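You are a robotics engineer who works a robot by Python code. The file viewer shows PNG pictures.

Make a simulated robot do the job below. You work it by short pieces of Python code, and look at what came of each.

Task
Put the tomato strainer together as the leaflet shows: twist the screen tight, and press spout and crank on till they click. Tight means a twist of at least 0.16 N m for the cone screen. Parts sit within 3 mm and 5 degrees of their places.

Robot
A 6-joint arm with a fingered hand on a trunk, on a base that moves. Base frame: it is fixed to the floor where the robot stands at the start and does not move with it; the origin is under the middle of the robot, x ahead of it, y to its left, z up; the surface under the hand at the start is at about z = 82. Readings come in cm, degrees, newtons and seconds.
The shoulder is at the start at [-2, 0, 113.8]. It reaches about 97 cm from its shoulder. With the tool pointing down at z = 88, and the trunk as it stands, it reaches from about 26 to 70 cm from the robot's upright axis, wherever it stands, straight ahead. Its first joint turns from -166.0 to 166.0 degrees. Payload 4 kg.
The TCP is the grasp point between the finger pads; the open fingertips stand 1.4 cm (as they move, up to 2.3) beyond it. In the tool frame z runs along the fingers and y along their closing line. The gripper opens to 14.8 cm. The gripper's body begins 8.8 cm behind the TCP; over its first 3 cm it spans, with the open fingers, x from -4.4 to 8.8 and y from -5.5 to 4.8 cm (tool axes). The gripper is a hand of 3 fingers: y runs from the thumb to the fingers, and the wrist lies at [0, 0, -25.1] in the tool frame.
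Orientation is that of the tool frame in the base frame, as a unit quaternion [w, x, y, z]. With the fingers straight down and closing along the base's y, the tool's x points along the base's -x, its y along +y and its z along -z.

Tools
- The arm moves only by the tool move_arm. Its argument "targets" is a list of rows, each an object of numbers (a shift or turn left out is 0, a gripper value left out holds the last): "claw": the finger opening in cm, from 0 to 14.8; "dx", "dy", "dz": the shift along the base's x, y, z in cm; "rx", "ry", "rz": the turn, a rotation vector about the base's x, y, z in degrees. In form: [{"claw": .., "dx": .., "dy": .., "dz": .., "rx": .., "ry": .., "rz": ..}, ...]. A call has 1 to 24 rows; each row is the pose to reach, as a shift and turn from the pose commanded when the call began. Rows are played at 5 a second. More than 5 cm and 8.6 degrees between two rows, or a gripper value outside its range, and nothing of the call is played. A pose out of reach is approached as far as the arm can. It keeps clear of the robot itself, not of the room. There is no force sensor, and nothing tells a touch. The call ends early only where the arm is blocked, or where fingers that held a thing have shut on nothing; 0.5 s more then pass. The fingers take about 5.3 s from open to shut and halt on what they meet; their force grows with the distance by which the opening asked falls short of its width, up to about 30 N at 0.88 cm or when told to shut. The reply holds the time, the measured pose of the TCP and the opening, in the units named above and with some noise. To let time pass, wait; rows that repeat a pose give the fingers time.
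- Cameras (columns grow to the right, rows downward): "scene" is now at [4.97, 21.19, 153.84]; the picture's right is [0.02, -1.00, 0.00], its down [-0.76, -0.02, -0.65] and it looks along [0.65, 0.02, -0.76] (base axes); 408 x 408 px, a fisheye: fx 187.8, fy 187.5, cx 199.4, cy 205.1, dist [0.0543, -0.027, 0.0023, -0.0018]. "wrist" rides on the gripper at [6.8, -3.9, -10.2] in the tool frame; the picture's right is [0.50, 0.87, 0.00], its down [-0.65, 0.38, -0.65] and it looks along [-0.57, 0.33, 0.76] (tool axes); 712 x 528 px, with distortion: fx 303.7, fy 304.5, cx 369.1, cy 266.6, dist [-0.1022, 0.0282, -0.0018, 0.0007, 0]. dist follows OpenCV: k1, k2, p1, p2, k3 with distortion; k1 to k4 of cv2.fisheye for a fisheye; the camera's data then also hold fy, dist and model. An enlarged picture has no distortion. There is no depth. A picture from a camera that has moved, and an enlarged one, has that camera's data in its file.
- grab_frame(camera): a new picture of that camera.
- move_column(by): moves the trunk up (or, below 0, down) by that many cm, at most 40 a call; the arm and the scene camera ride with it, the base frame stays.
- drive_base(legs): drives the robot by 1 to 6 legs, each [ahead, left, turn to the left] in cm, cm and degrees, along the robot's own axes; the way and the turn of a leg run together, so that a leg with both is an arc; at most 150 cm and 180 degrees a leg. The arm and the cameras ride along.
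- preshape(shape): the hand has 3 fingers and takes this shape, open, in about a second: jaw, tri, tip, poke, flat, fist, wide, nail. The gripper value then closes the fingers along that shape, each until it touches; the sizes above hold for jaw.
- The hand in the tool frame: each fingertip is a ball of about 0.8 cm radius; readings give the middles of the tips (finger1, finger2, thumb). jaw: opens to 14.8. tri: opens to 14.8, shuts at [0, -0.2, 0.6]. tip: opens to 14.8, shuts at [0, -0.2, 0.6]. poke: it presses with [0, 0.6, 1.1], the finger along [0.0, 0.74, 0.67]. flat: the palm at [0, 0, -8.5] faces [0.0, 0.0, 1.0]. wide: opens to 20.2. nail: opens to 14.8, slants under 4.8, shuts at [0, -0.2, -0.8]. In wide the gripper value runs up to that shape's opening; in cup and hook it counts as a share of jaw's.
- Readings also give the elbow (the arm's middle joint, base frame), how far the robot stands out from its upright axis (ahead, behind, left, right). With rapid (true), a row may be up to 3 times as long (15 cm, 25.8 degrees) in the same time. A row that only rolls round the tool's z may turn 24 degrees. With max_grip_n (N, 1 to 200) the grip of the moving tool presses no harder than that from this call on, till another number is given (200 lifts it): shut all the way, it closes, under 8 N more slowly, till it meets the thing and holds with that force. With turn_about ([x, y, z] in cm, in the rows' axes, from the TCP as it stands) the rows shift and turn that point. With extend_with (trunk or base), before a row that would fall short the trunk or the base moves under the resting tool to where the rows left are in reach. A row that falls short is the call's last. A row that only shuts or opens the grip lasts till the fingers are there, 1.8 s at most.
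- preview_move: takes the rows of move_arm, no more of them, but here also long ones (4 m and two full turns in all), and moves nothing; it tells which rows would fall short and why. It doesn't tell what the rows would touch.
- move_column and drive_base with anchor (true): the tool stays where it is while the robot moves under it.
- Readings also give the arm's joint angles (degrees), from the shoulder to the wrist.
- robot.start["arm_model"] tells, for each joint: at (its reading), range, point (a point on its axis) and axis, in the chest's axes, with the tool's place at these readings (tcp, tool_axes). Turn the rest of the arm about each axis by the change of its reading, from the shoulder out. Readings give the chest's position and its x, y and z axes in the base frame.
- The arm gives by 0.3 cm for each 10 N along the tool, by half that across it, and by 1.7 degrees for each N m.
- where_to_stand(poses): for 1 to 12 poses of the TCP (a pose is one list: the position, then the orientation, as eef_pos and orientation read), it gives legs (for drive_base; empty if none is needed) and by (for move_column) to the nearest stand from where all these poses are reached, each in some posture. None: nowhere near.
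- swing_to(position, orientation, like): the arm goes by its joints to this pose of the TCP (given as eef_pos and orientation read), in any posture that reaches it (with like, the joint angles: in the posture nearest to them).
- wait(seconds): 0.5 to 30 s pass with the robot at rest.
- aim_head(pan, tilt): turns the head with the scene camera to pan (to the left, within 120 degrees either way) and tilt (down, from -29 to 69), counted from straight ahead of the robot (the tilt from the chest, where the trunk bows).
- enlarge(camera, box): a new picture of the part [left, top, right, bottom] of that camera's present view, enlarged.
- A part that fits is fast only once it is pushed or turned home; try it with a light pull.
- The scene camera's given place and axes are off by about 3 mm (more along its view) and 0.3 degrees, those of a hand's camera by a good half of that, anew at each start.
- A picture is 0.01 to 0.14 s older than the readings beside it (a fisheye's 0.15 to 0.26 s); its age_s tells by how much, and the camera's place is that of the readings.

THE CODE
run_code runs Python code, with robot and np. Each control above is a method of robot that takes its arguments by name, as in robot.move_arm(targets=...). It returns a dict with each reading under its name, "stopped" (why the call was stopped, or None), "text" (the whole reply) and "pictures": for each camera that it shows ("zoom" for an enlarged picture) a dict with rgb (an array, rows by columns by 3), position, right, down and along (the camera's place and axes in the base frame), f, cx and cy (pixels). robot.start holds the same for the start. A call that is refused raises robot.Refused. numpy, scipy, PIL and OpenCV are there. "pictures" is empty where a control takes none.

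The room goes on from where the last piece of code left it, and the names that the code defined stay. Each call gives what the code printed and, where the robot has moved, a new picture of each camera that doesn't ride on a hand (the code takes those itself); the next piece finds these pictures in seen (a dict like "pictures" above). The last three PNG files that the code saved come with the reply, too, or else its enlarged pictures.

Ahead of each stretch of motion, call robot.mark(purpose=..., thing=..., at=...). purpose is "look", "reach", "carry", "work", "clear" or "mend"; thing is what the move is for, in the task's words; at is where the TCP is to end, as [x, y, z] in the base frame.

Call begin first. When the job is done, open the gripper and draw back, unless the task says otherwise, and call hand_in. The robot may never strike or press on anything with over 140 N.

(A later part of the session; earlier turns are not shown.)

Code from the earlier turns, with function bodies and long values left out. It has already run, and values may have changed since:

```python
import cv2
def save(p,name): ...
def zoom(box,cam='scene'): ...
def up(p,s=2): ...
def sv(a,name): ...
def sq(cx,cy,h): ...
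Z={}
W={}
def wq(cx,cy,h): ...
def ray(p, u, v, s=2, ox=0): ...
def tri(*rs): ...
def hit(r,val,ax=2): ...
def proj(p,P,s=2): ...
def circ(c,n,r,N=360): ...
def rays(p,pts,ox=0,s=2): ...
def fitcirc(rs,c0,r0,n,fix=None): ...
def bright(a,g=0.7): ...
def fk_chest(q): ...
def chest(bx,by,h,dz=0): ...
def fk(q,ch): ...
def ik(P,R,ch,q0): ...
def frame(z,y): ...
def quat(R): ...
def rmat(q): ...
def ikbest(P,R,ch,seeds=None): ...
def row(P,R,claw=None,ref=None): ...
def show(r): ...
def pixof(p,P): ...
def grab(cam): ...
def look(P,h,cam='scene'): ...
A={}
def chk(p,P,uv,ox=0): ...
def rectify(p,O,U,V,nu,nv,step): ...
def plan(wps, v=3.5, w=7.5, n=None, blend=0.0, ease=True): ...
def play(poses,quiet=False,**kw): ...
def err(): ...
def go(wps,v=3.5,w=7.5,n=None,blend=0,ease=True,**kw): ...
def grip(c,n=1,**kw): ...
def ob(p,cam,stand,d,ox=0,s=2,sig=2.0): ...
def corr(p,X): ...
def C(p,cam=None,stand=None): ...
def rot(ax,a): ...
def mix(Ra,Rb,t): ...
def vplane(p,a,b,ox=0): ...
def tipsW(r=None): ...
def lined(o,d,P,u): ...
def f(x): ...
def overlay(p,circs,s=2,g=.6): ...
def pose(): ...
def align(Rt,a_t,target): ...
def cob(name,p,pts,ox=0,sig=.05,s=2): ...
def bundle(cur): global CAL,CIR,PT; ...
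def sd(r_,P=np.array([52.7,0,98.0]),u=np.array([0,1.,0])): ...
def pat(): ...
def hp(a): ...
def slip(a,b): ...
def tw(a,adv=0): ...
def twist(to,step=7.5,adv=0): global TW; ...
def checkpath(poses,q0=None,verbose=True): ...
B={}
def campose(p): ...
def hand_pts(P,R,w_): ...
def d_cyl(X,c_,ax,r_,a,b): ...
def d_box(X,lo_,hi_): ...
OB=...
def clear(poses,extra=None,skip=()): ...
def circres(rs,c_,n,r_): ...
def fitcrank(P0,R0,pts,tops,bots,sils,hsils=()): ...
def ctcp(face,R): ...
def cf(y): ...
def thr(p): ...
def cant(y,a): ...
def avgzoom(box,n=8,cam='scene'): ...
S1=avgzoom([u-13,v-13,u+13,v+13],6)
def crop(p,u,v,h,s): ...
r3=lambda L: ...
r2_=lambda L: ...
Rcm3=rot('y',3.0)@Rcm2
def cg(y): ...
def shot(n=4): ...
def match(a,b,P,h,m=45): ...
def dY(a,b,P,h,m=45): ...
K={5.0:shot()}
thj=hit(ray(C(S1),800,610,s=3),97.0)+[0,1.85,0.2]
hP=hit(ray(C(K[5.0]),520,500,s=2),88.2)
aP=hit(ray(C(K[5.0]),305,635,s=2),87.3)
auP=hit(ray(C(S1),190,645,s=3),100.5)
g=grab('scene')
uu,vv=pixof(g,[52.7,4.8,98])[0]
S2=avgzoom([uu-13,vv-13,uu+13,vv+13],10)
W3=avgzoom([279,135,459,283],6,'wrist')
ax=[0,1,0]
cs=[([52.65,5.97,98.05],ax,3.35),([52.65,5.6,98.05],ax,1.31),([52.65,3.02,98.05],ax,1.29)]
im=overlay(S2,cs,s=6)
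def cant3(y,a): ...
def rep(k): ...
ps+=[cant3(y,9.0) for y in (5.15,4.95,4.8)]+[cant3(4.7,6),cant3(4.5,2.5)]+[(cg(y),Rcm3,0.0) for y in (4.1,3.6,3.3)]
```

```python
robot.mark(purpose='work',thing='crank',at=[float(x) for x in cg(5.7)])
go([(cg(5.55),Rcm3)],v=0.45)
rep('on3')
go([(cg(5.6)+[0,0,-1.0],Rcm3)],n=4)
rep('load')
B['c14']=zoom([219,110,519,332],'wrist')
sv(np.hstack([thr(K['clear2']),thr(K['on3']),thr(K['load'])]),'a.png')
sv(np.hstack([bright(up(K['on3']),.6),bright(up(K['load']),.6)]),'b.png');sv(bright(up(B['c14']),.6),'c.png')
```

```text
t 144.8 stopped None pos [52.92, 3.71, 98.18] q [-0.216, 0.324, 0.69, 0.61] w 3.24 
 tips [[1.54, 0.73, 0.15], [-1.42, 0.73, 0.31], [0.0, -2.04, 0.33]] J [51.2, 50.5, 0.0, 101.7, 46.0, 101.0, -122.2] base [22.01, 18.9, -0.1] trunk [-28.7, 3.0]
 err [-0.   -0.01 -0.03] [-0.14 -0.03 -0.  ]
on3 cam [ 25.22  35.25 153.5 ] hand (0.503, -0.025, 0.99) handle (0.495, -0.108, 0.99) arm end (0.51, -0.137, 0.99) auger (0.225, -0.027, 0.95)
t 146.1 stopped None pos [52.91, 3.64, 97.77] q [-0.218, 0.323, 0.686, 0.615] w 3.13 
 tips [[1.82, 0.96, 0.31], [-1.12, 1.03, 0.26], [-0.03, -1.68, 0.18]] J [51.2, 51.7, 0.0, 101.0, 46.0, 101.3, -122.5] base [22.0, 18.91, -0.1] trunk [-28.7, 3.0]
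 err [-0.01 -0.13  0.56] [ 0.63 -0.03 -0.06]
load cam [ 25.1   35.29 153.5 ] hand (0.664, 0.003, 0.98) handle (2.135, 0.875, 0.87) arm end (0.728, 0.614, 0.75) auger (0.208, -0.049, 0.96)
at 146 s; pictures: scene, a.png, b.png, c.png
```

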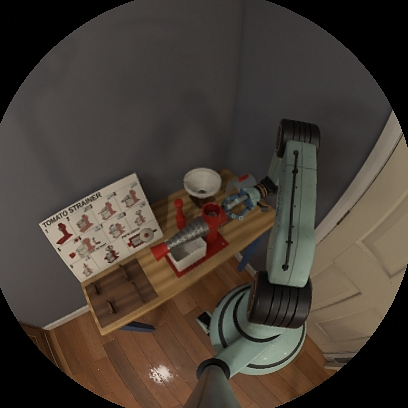

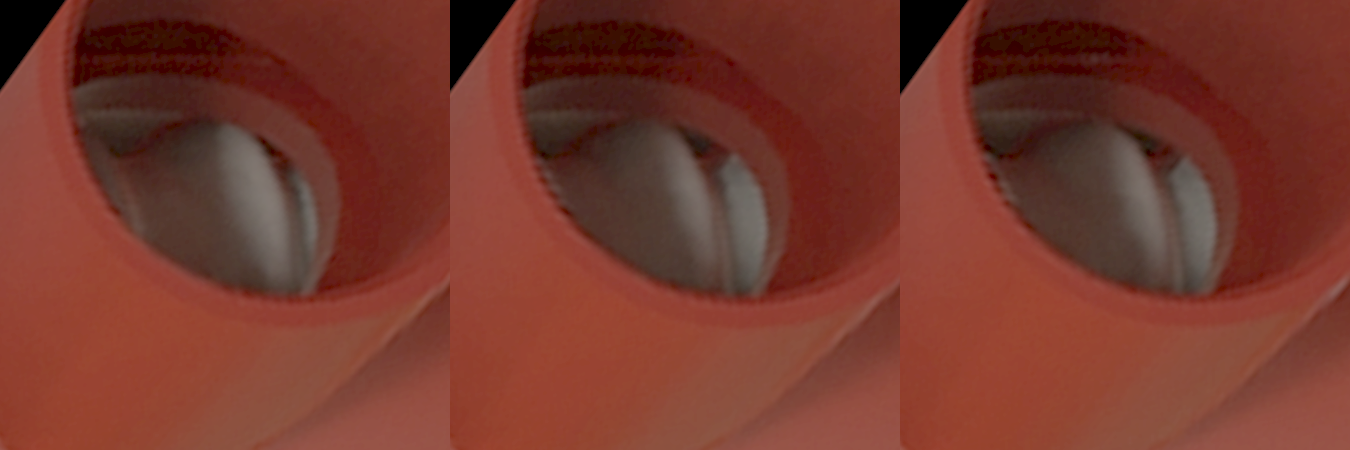

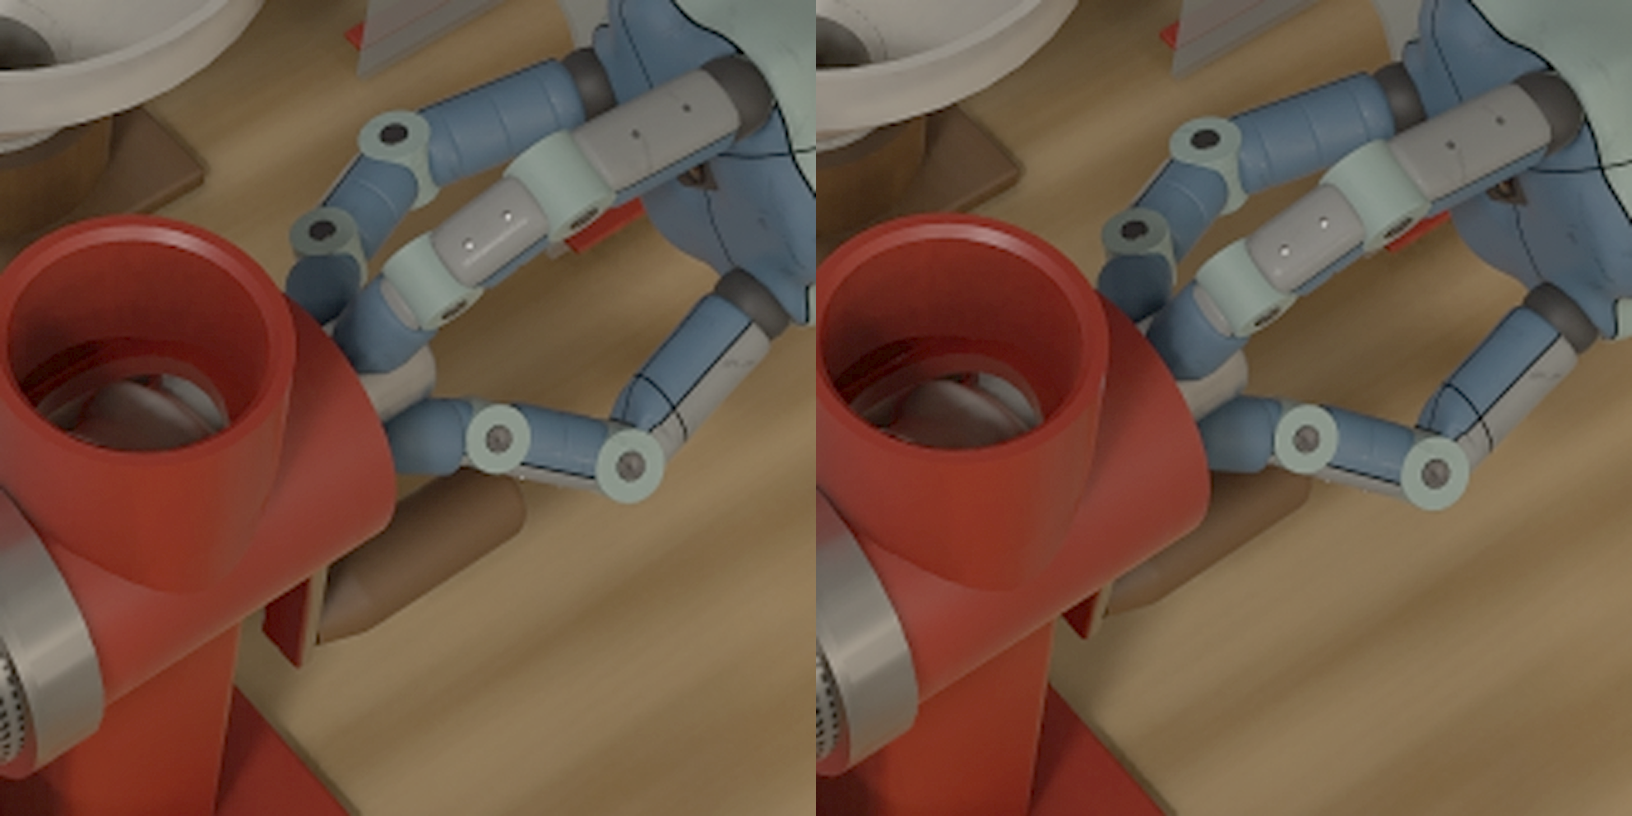

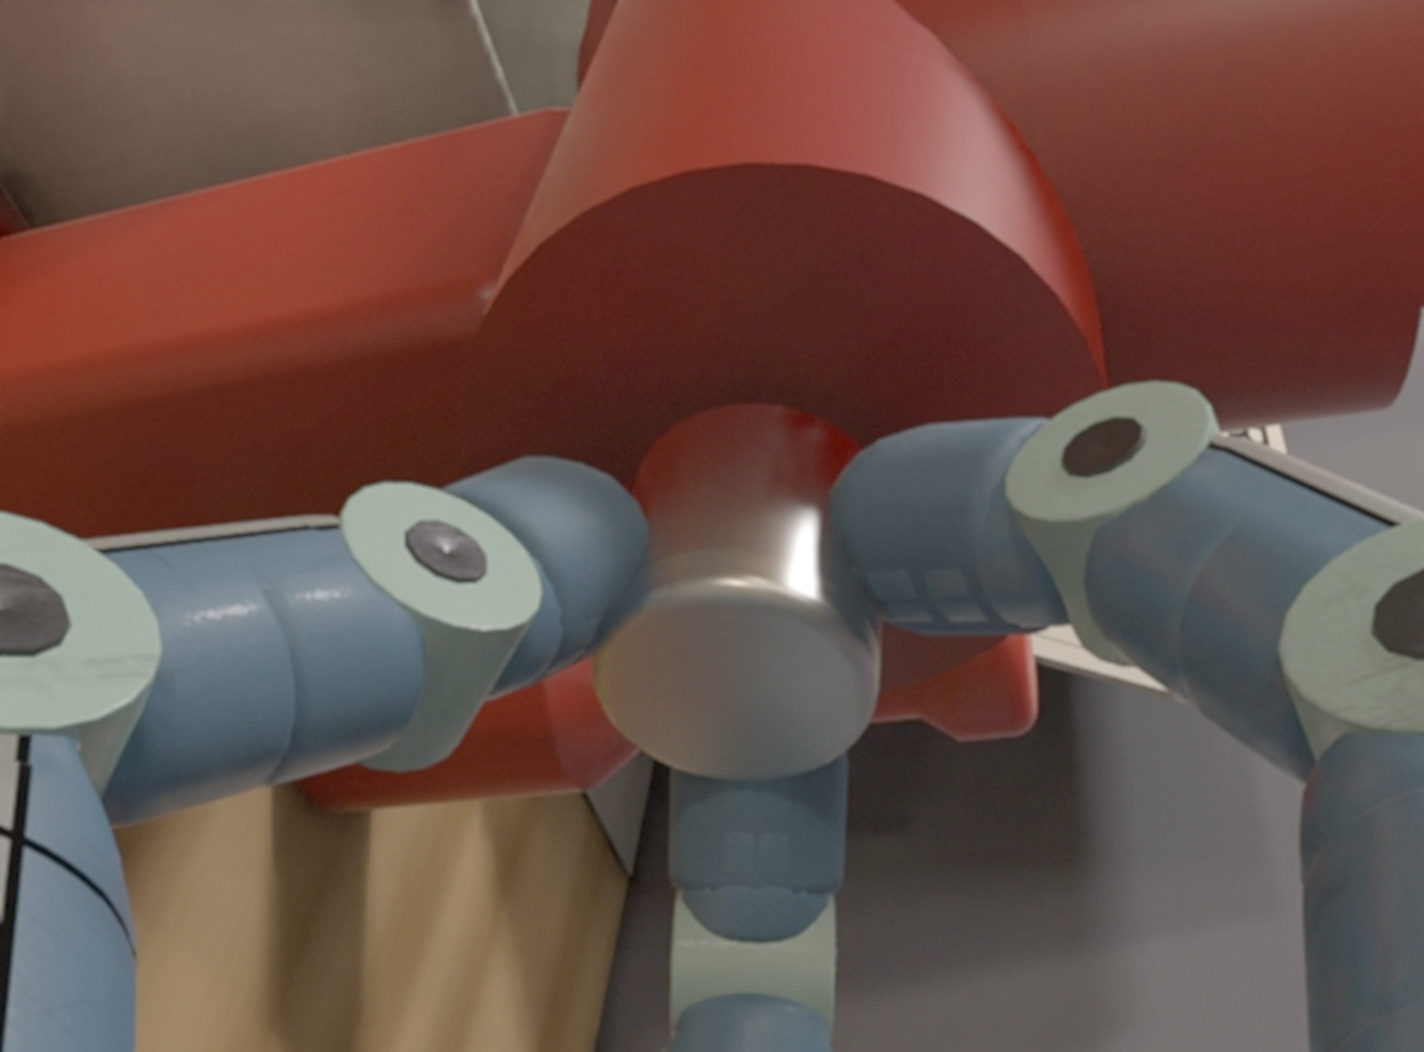

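```python
hbP=hit(ray(C(K['load']),428,378,s=2),98.5);ae=hit(ray(C(K['load']),272,625,s=2),87.3)
def rep2(k):
    K[k]=shot()
    a=dY(K['load'],K[k],auP+[0,.2,0],12,14)
    print(k,'cam',K[k]['position'],'hand',dY(K['load'],K[k],thj+[0,.6,0],18),'hub',dY(K['load'],K[k],hbP,6,14),'arm end',dY(K['load'],K[k],ae,8,25),'auger',a)
    return a[0]
for y in (6.0,6.3,6.6):
    go([(cg(y)+[0,0,-1.3],Rcm3)],n=2)
    a=rep2('L%.1f'%y)
    if a>0.12: break
k='L%.1f'%y
B['c15']=zoom([219,110,519,332],'wrist')
sv(np.hstack([thr(K['clear2']),thr(K['load']),thr(K[k])]),'a.png')
sv(np.hstack([bright(up(K['load']),.6),bright(up(K[k]),.6)]),'b.png');sv(bright(up(B['c15']),.6),'c.png')
```

```text
t 146.8 stopped None pos [52.92, 3.71, 97.37] q [-0.219, 0.322, 0.686, 0.615] w 3.14 
 tips [[1.86, 1.06, 0.29], [-1.01, 1.19, 0.26], [0.03, -1.5, 0.22]] J [51.1, 51.9, 0.0, 101.2, 46.1, 101.2, -122.8] base [22.01, 18.89, -0.1] trunk [-28.7, 3.0]
 err [-0.   -0.46  0.46] [ 0.69 -0.02  0.09]
L6.0 cam [ 25.08  35.18 153.52] hand (0.052, -0.063, 0.99) hub (-0.011, -0.083, 0.99) arm end (0.024, 0.049, 0.95) auger (-0.028, -0.062, 1.0)
t 147.5 stopped None pos [52.88, 4.01, 97.42] q [-0.218, 0.321, 0.686, 0.615] w 3.14 
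 tips [[1.86, 1.06, 0.29], [-0.9, 1.33, 0.09], [0.03, -1.5, 0.22]] J [50.9, 51.7, 0.0, 101.7, 46.2, 100.9, -123.0] base [22.01, 18.9, -0.1] trunk [-28.7, 3.0]
 err [-0.04 -0.46  0.51] [ 0.68 -0.17  0.1 ]
L6.3 cam [ 25.09  35.17 153.51] hand (0.284, -0.057, 0.99) hub (0.167, -0.113, 1.0) arm end (-0.636, -1.275, 0.76) auger (0.156, -0.007, 0.97)
at 147 s; pictures: scene, a.png, b.png, c.png
```

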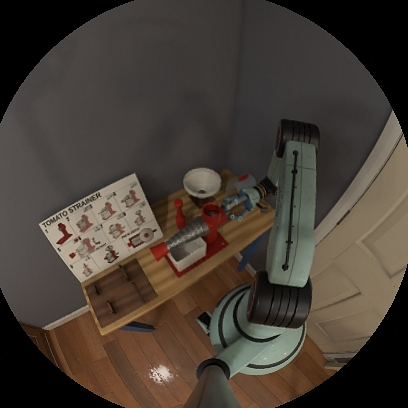

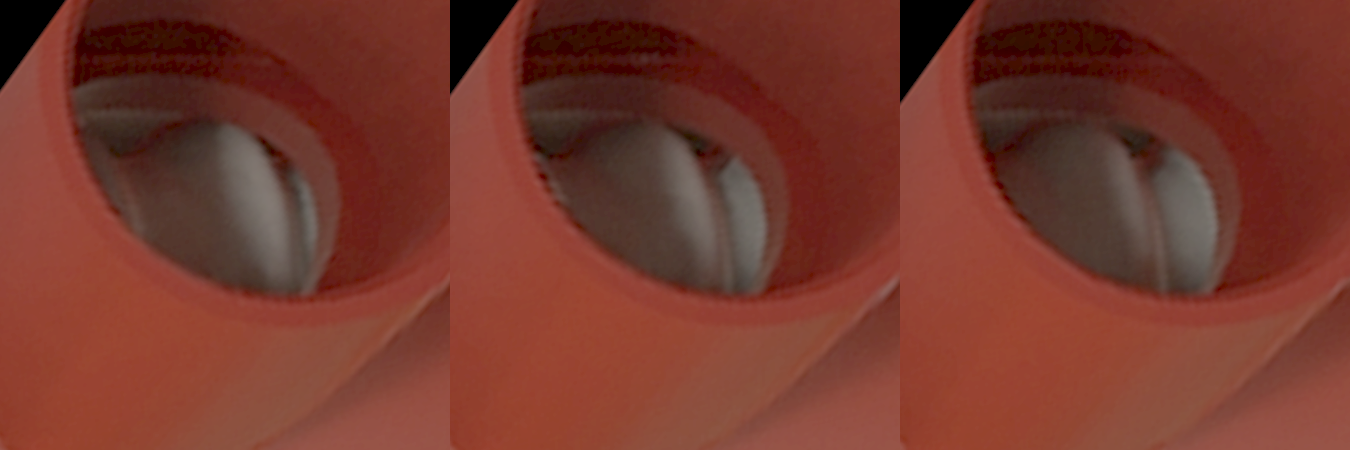

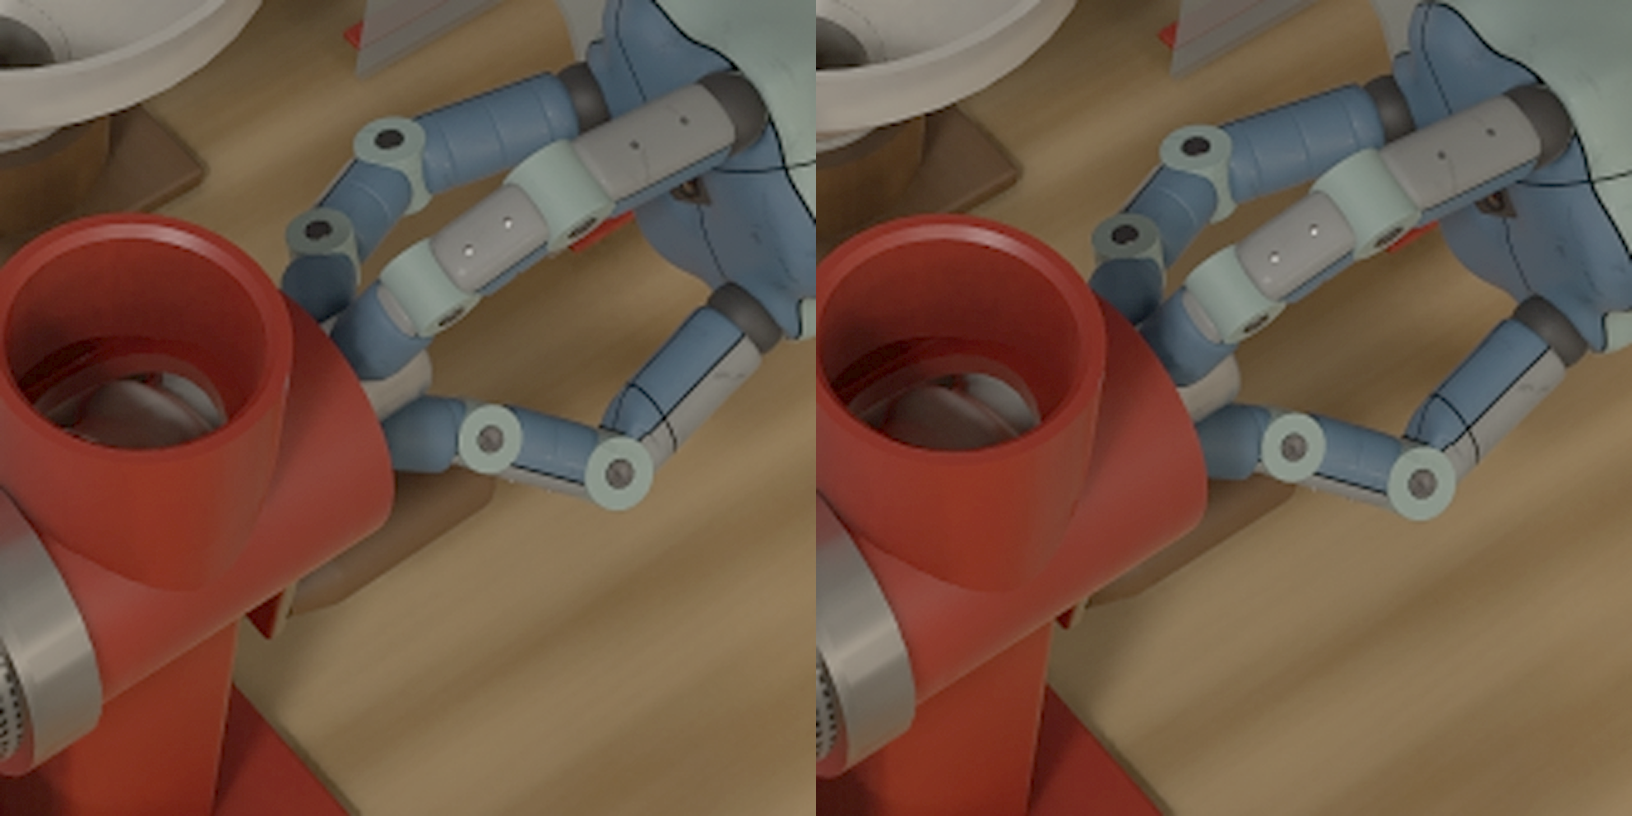

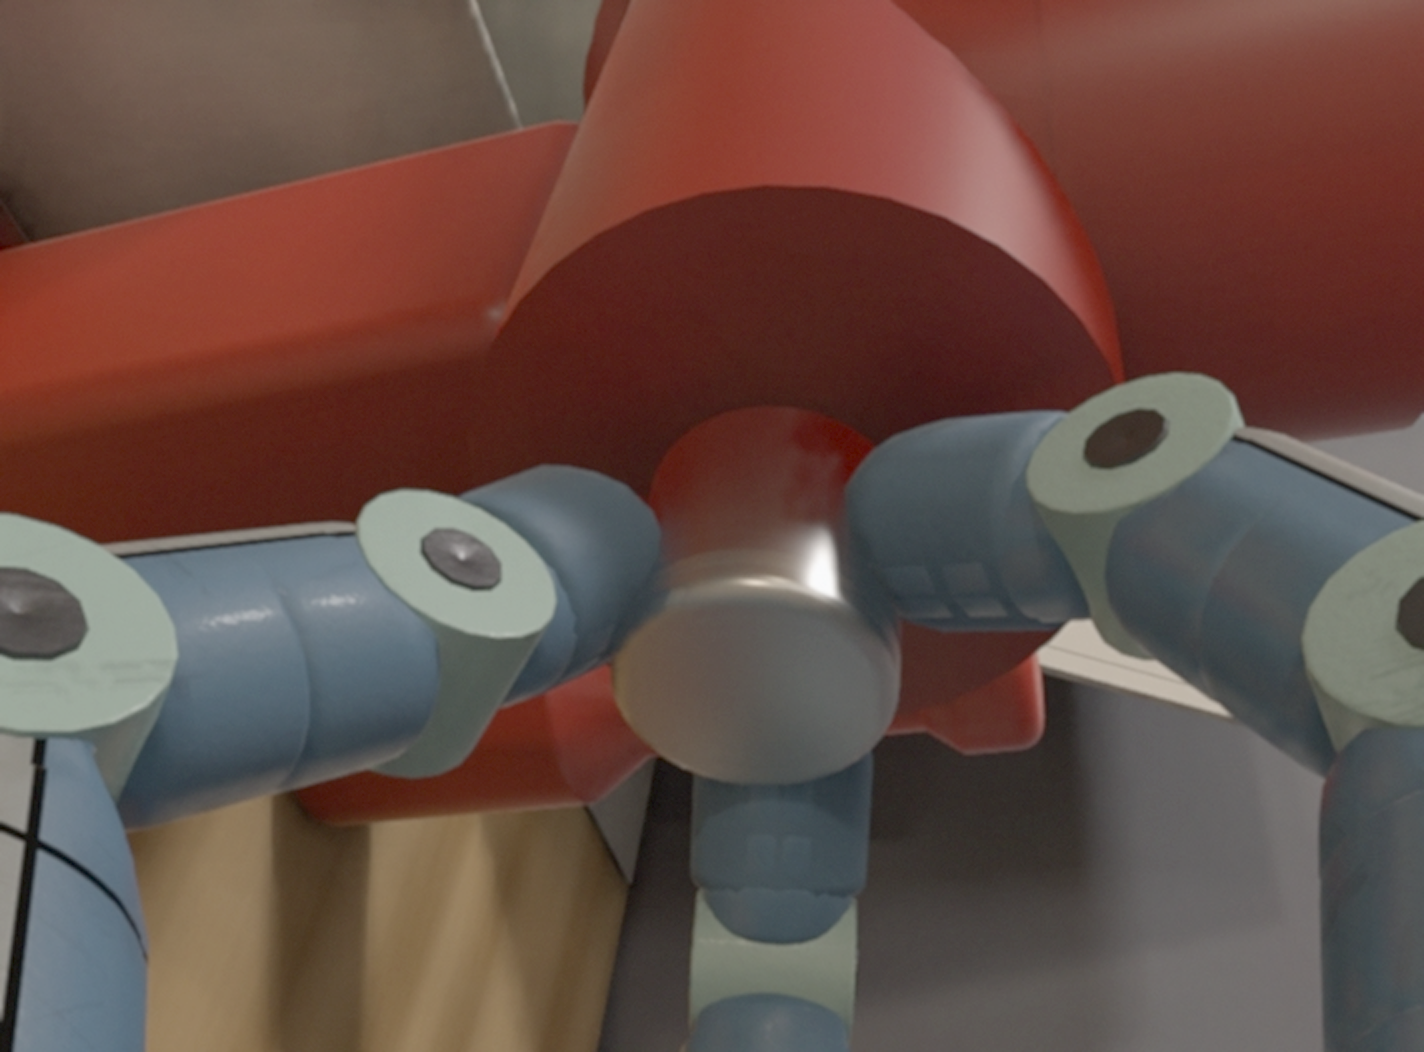

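```python
robot.mark(purpose='work',thing='crank',at=[float(x) for x in cg(5.45)])
play([(cg(y)+[0,0,z],Rcm3,0.0) for y,z in ((6.0,-1.1),(5.8,-0.6),(5.75,-0.1),(5.6,0),(5.45,0))])
rep('pull3')
B['c16']=zoom([219,110,519,332],'wrist')
sv(np.hstack([thr(K['clear2']),thr(K['L6.3']),thr(K['pull3'])]),'a.png')
sv(np.hstack([bright(up(K['on3']),.6),bright(up(K['pull3']),.6)]),'b.png');sv(bright(up(B['c16']),.6),'c.png')
```

```text
t 148.8 stopped None pos [52.99, 3.73, 98.07] q [-0.217, 0.324, 0.691, 0.609] w 3.1 
 tips [[1.7, 0.86, 0.33], [-1.13, 1.02, 0.23], [-0.03, -1.89, 0.25]] J [51.2, 50.5, 0.0, 101.7, 45.9, 100.9, -122.2] base [22.01, 18.91, -0.1] trunk [-28.7, 3.0]
 err [ 0.07  0.11 -0.14] [-0.25  0.06  0.13]
pull3 cam [ 25.23  35.28 153.49] hand (0.647, 0.219, 0.99) handle (2.019, 1.138, 0.85) arm end (-1.68, 0.231, 0.7) auger (-0.465, -0.224, 0.9)
at 149 s; pictures: scene, a.png, b.png, c.png
```

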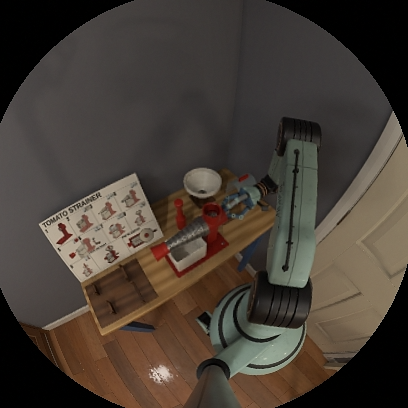

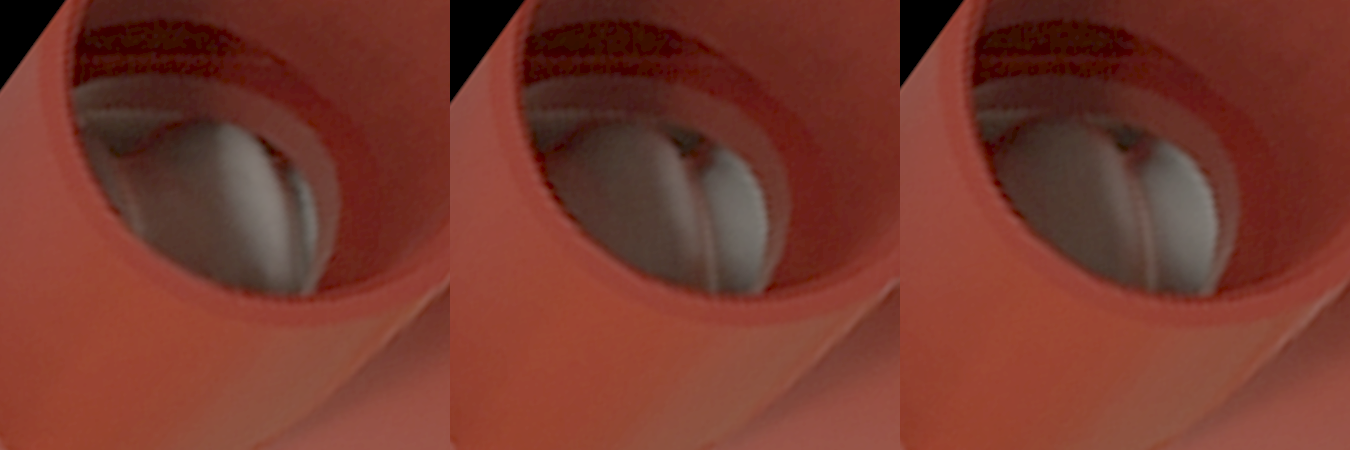

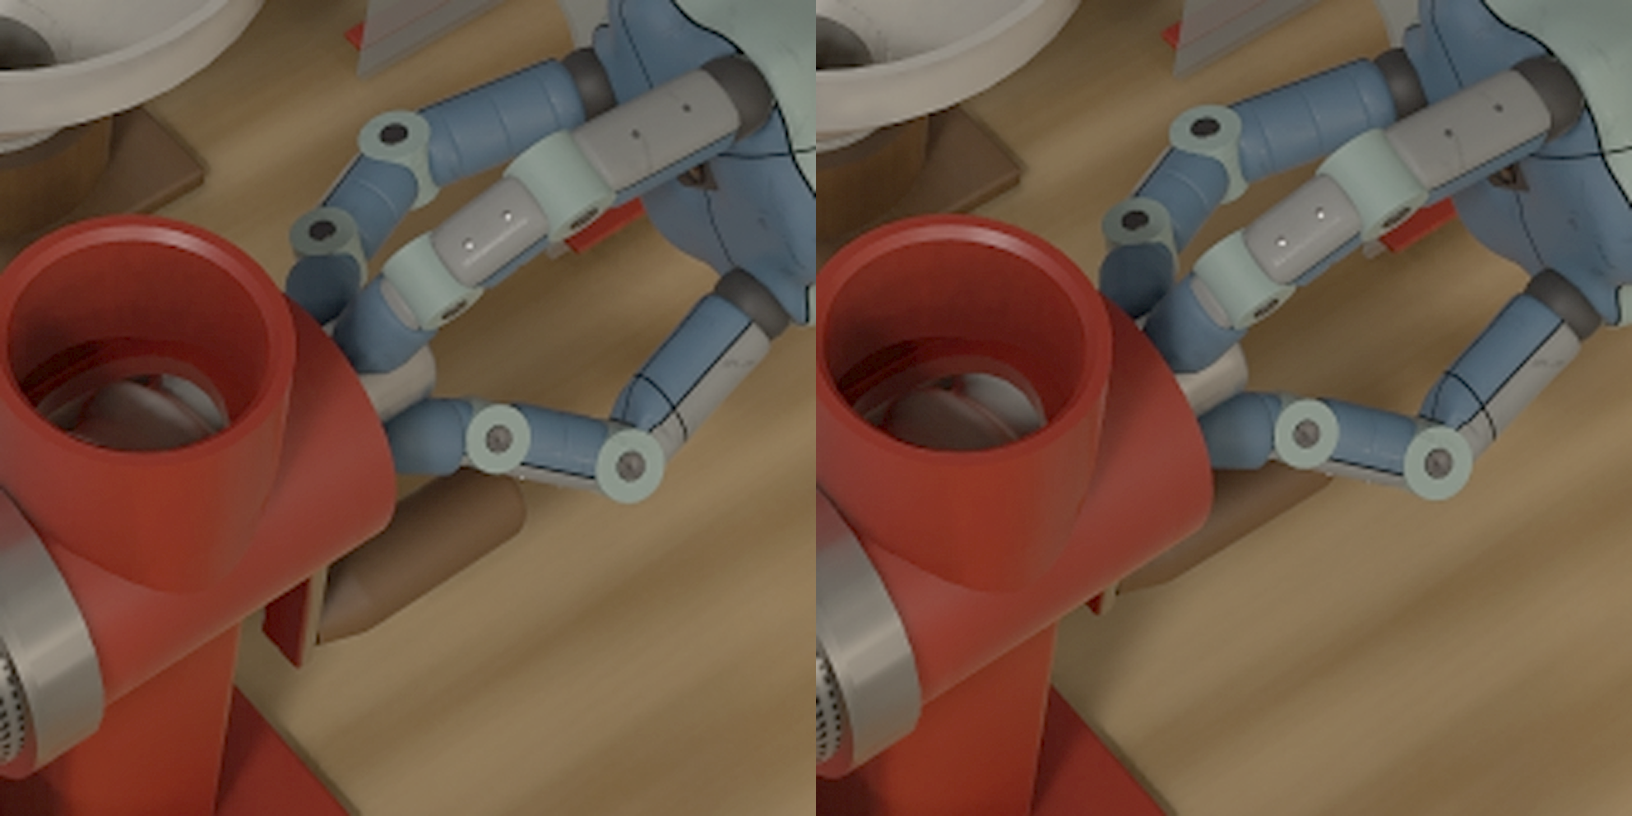

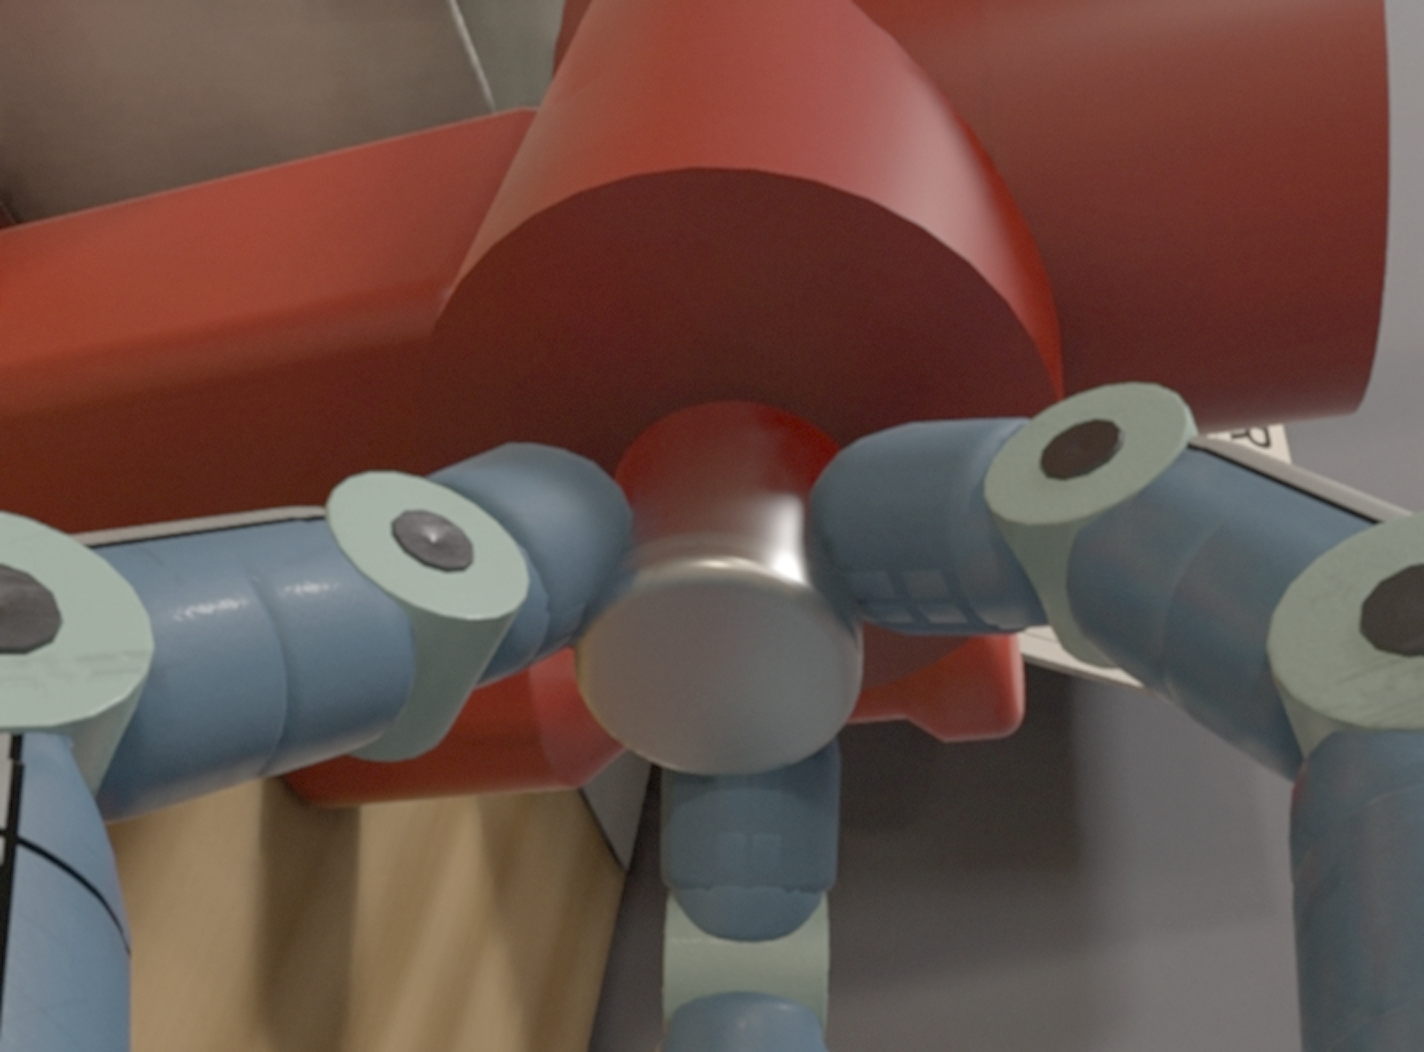

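```python
g=grab('scene');uu,vv=pixof(g,[52.65,10.96,103])[0]
S3=avgzoom([uu-13,vv-13,uu+13,vv+13],24);C(S3)
im=bright(up(S3,6),.45);sv(im[724:1724,724:1724],'a.png')
sv(np.hstack([bright(up(Z['top']),.5),bright(up(Z['barrel']),.5)]),'b.png')
sv(bright(up(W['body']),.5),'c.png')
print(OB.keys())
```

```text
dict_keys(['spout', 'barrel', 'throat', 'tub', 'plunger', 'hopper', 'guard', 'wallR', 'wallB', 'prongs', 'leaf'])
at 149 s; pictures: a.png, b.png, c.png
```

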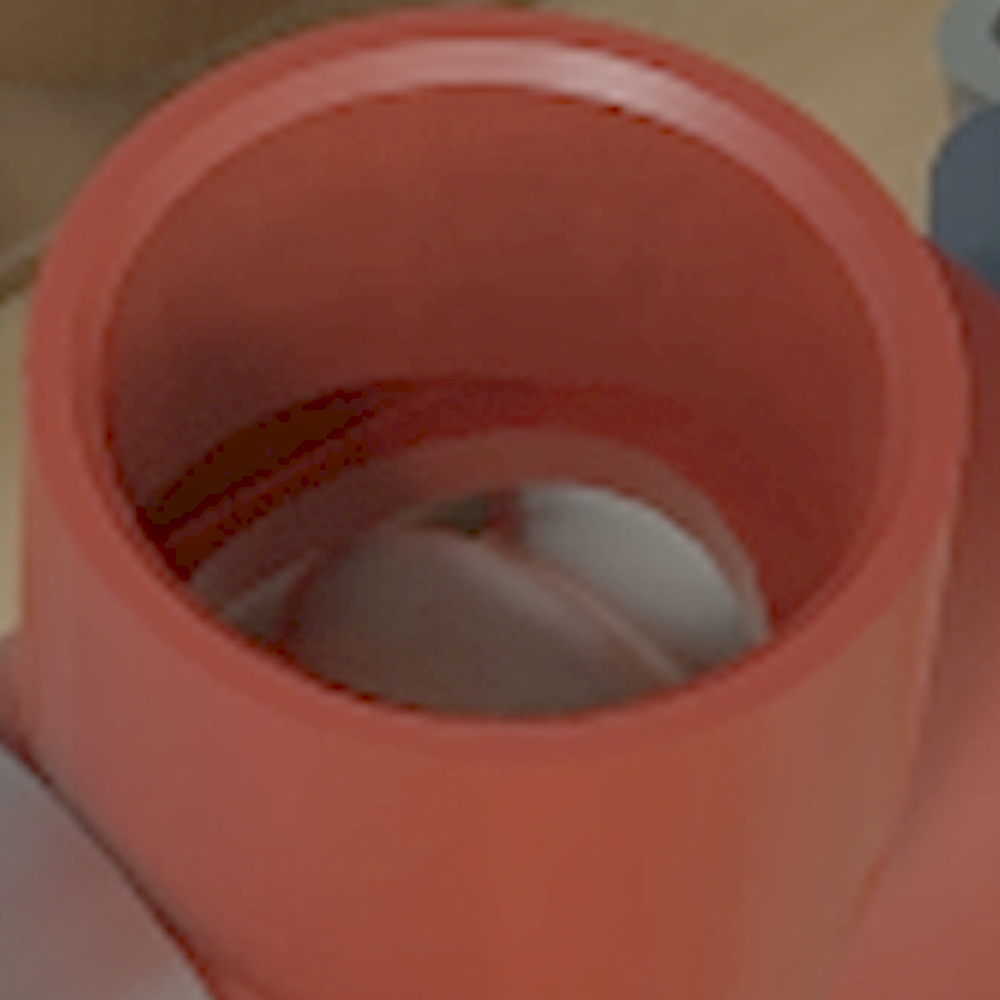

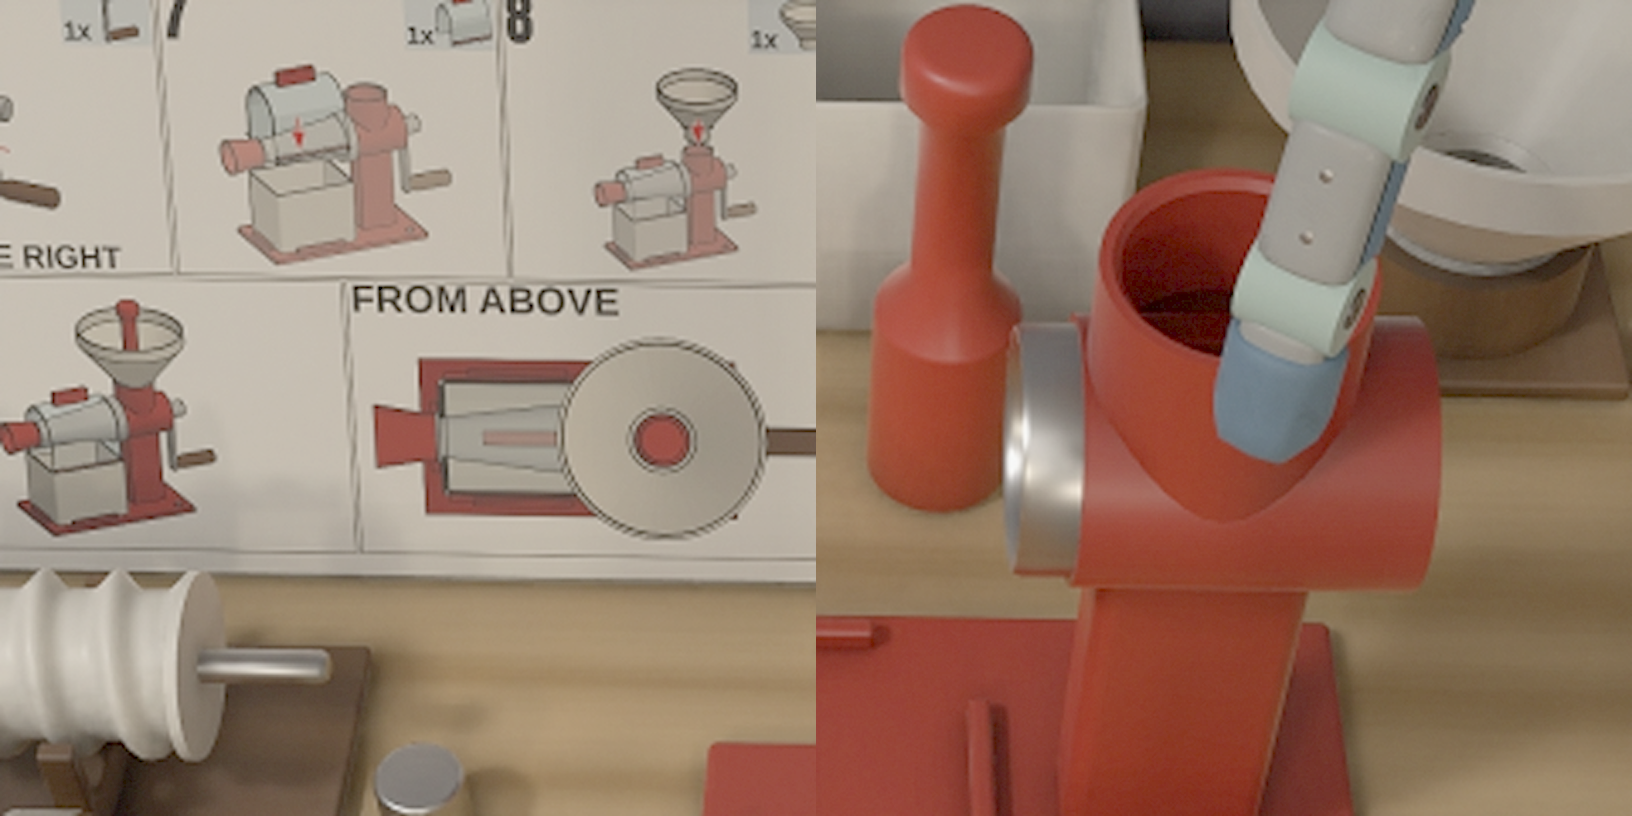

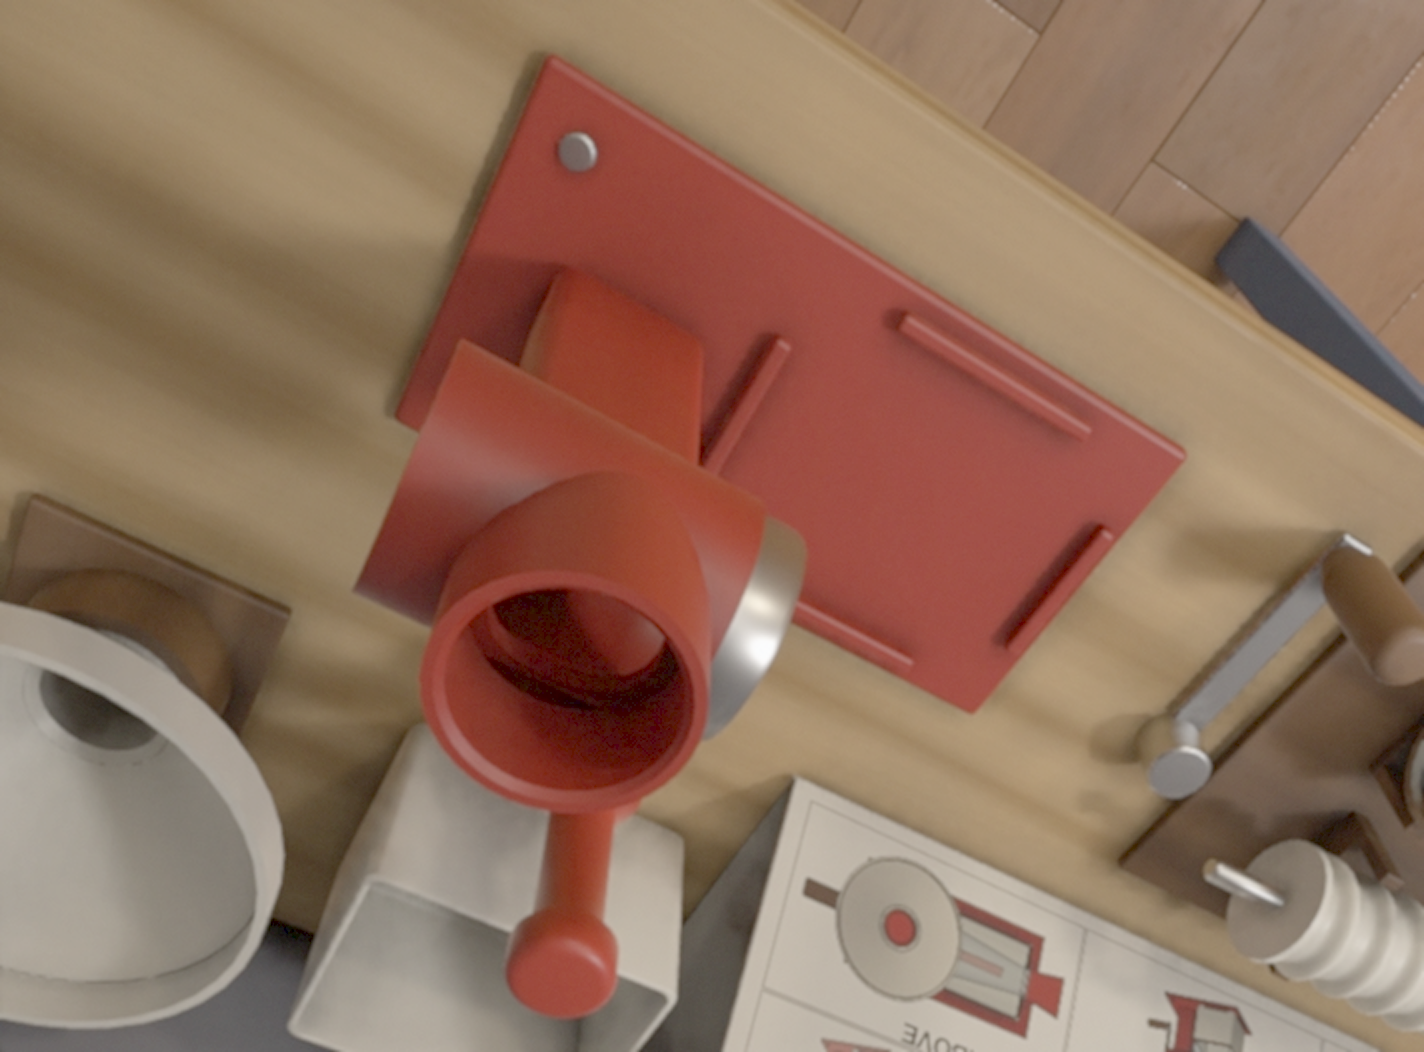

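```python
def cylhit(ry,rad,far=False):
    o,d=ry;a=d[0]**2+d[2]**2;ox,oz=o[0]-52.63,o[2]-98.05
    b=ox*d[0]+oz*d[2];c=ox**2+oz**2-rad**2;D=b*b-a*c
    return o+d*(-b+(1 if far else -1)*np.sqrt(max(D,0)))/a
r6=lambda L:[ray(C(S3),u+724,v+724,s=6) for u,v in L]
print('outer rim',fitcirc(r6([(22,400),(100,165),(300,35),(500,5),(700,45),(900,190),(972,400),(850,640),(510,770),(200,660)]),[52.6,10.96,104.6],3.15,[0,0,1],fix=[2]))
print('inner',fitcirc(r6([(103,380),(200,190),(350,105),(500,82),(650,110),(820,230),(888,400),(800,610),(510,716),(220,610)]),[52.6,10.96,104.35],2.6,[0,0,1],fix=[2]))
for rr_ in r6([(195,580),(300,510),(400,455),(530,425),(620,440),(700,495),(760,595)]):
    h=cylhit(rr_,3.35);print('up',h,round(np.hypot(h[0]-52.61,h[1]-10.96),2))
for rr_ in r6([(400,515),(520,482),(600,490),(680,535),(740,605)]):
    h=cylhit(rr_,2.75);print('low',h,round(np.hypot(h[0]-52.61,h[1]-10.96),2))
ks=[(n,k) for n,D in (('A',A),('B',B)) for k in D if isinstance(D[k],dict) and D[k]['rgb'].shape[0]==528 and abs(D[k]['f']-303.7)<1]
print(ks)
ims=[bright({'A':A,'B':B}[n][k]['rgb'],.7) for n,k in ks][:12]
while len(ims)%3: ims.append(ims[0]*0)
sv(np.vstack([np.hstack(ims[i:i+3]) for i in range(0,len(ims),3)]),'a.png')
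```

```text
outer rim (array([ 52.59,  10.98, 104.6 ,   3.2 ]), 0.052)
inner (array([ 52.59,  10.95, 104.35,   2.66]), 0.03)
up [ 54.45  12.02 100.86] 2.12
up [ 54.55  11.   100.8 ] 1.94
up [ 54.52  10.13 100.82] 2.08
up [ 54.04   9.33 101.09] 2.17
up [ 53.45   8.98 101.3 ] 2.15
up [ 52.68   8.87 101.4 ] 2.1
up [ 51.8    9.01 101.3 ] 2.11
low [ 54.51  10.09 100.06] 2.09
low [ 54.05   9.36 100.4 ] 2.16
low [ 53.53   9.05 100.65] 2.12
low [ 52.81   8.9  100.79] 2.07
low [ 52.1    8.9  100.75] 2.12
[('A', 'w'), ('A', 't1'), ('A', 't2'), ('A', 't3'), ('A', 't4'), ('A', 'a1'), ('A', 'a5'), ('A', 's1'), ('B', 'w'), ('B', 'c4w')]
at 149 s; pictures: none, as the robot has not moved
```

```python
im=np.vstack([np.hstack(ims[i:i+3]) for i in range(0,len(ims),3)])
sv(cv2.resize(im,None,fx=.7,fy=.7,interpolation=cv2.INTER_AREA),'a.png')
sv(bright(up(A['w']),.6),'b.png');sv(bright(up(B['c4w']),.6),'c.png')
```

```text
at 149 s; pictures: a.png, b.png, c.png
```

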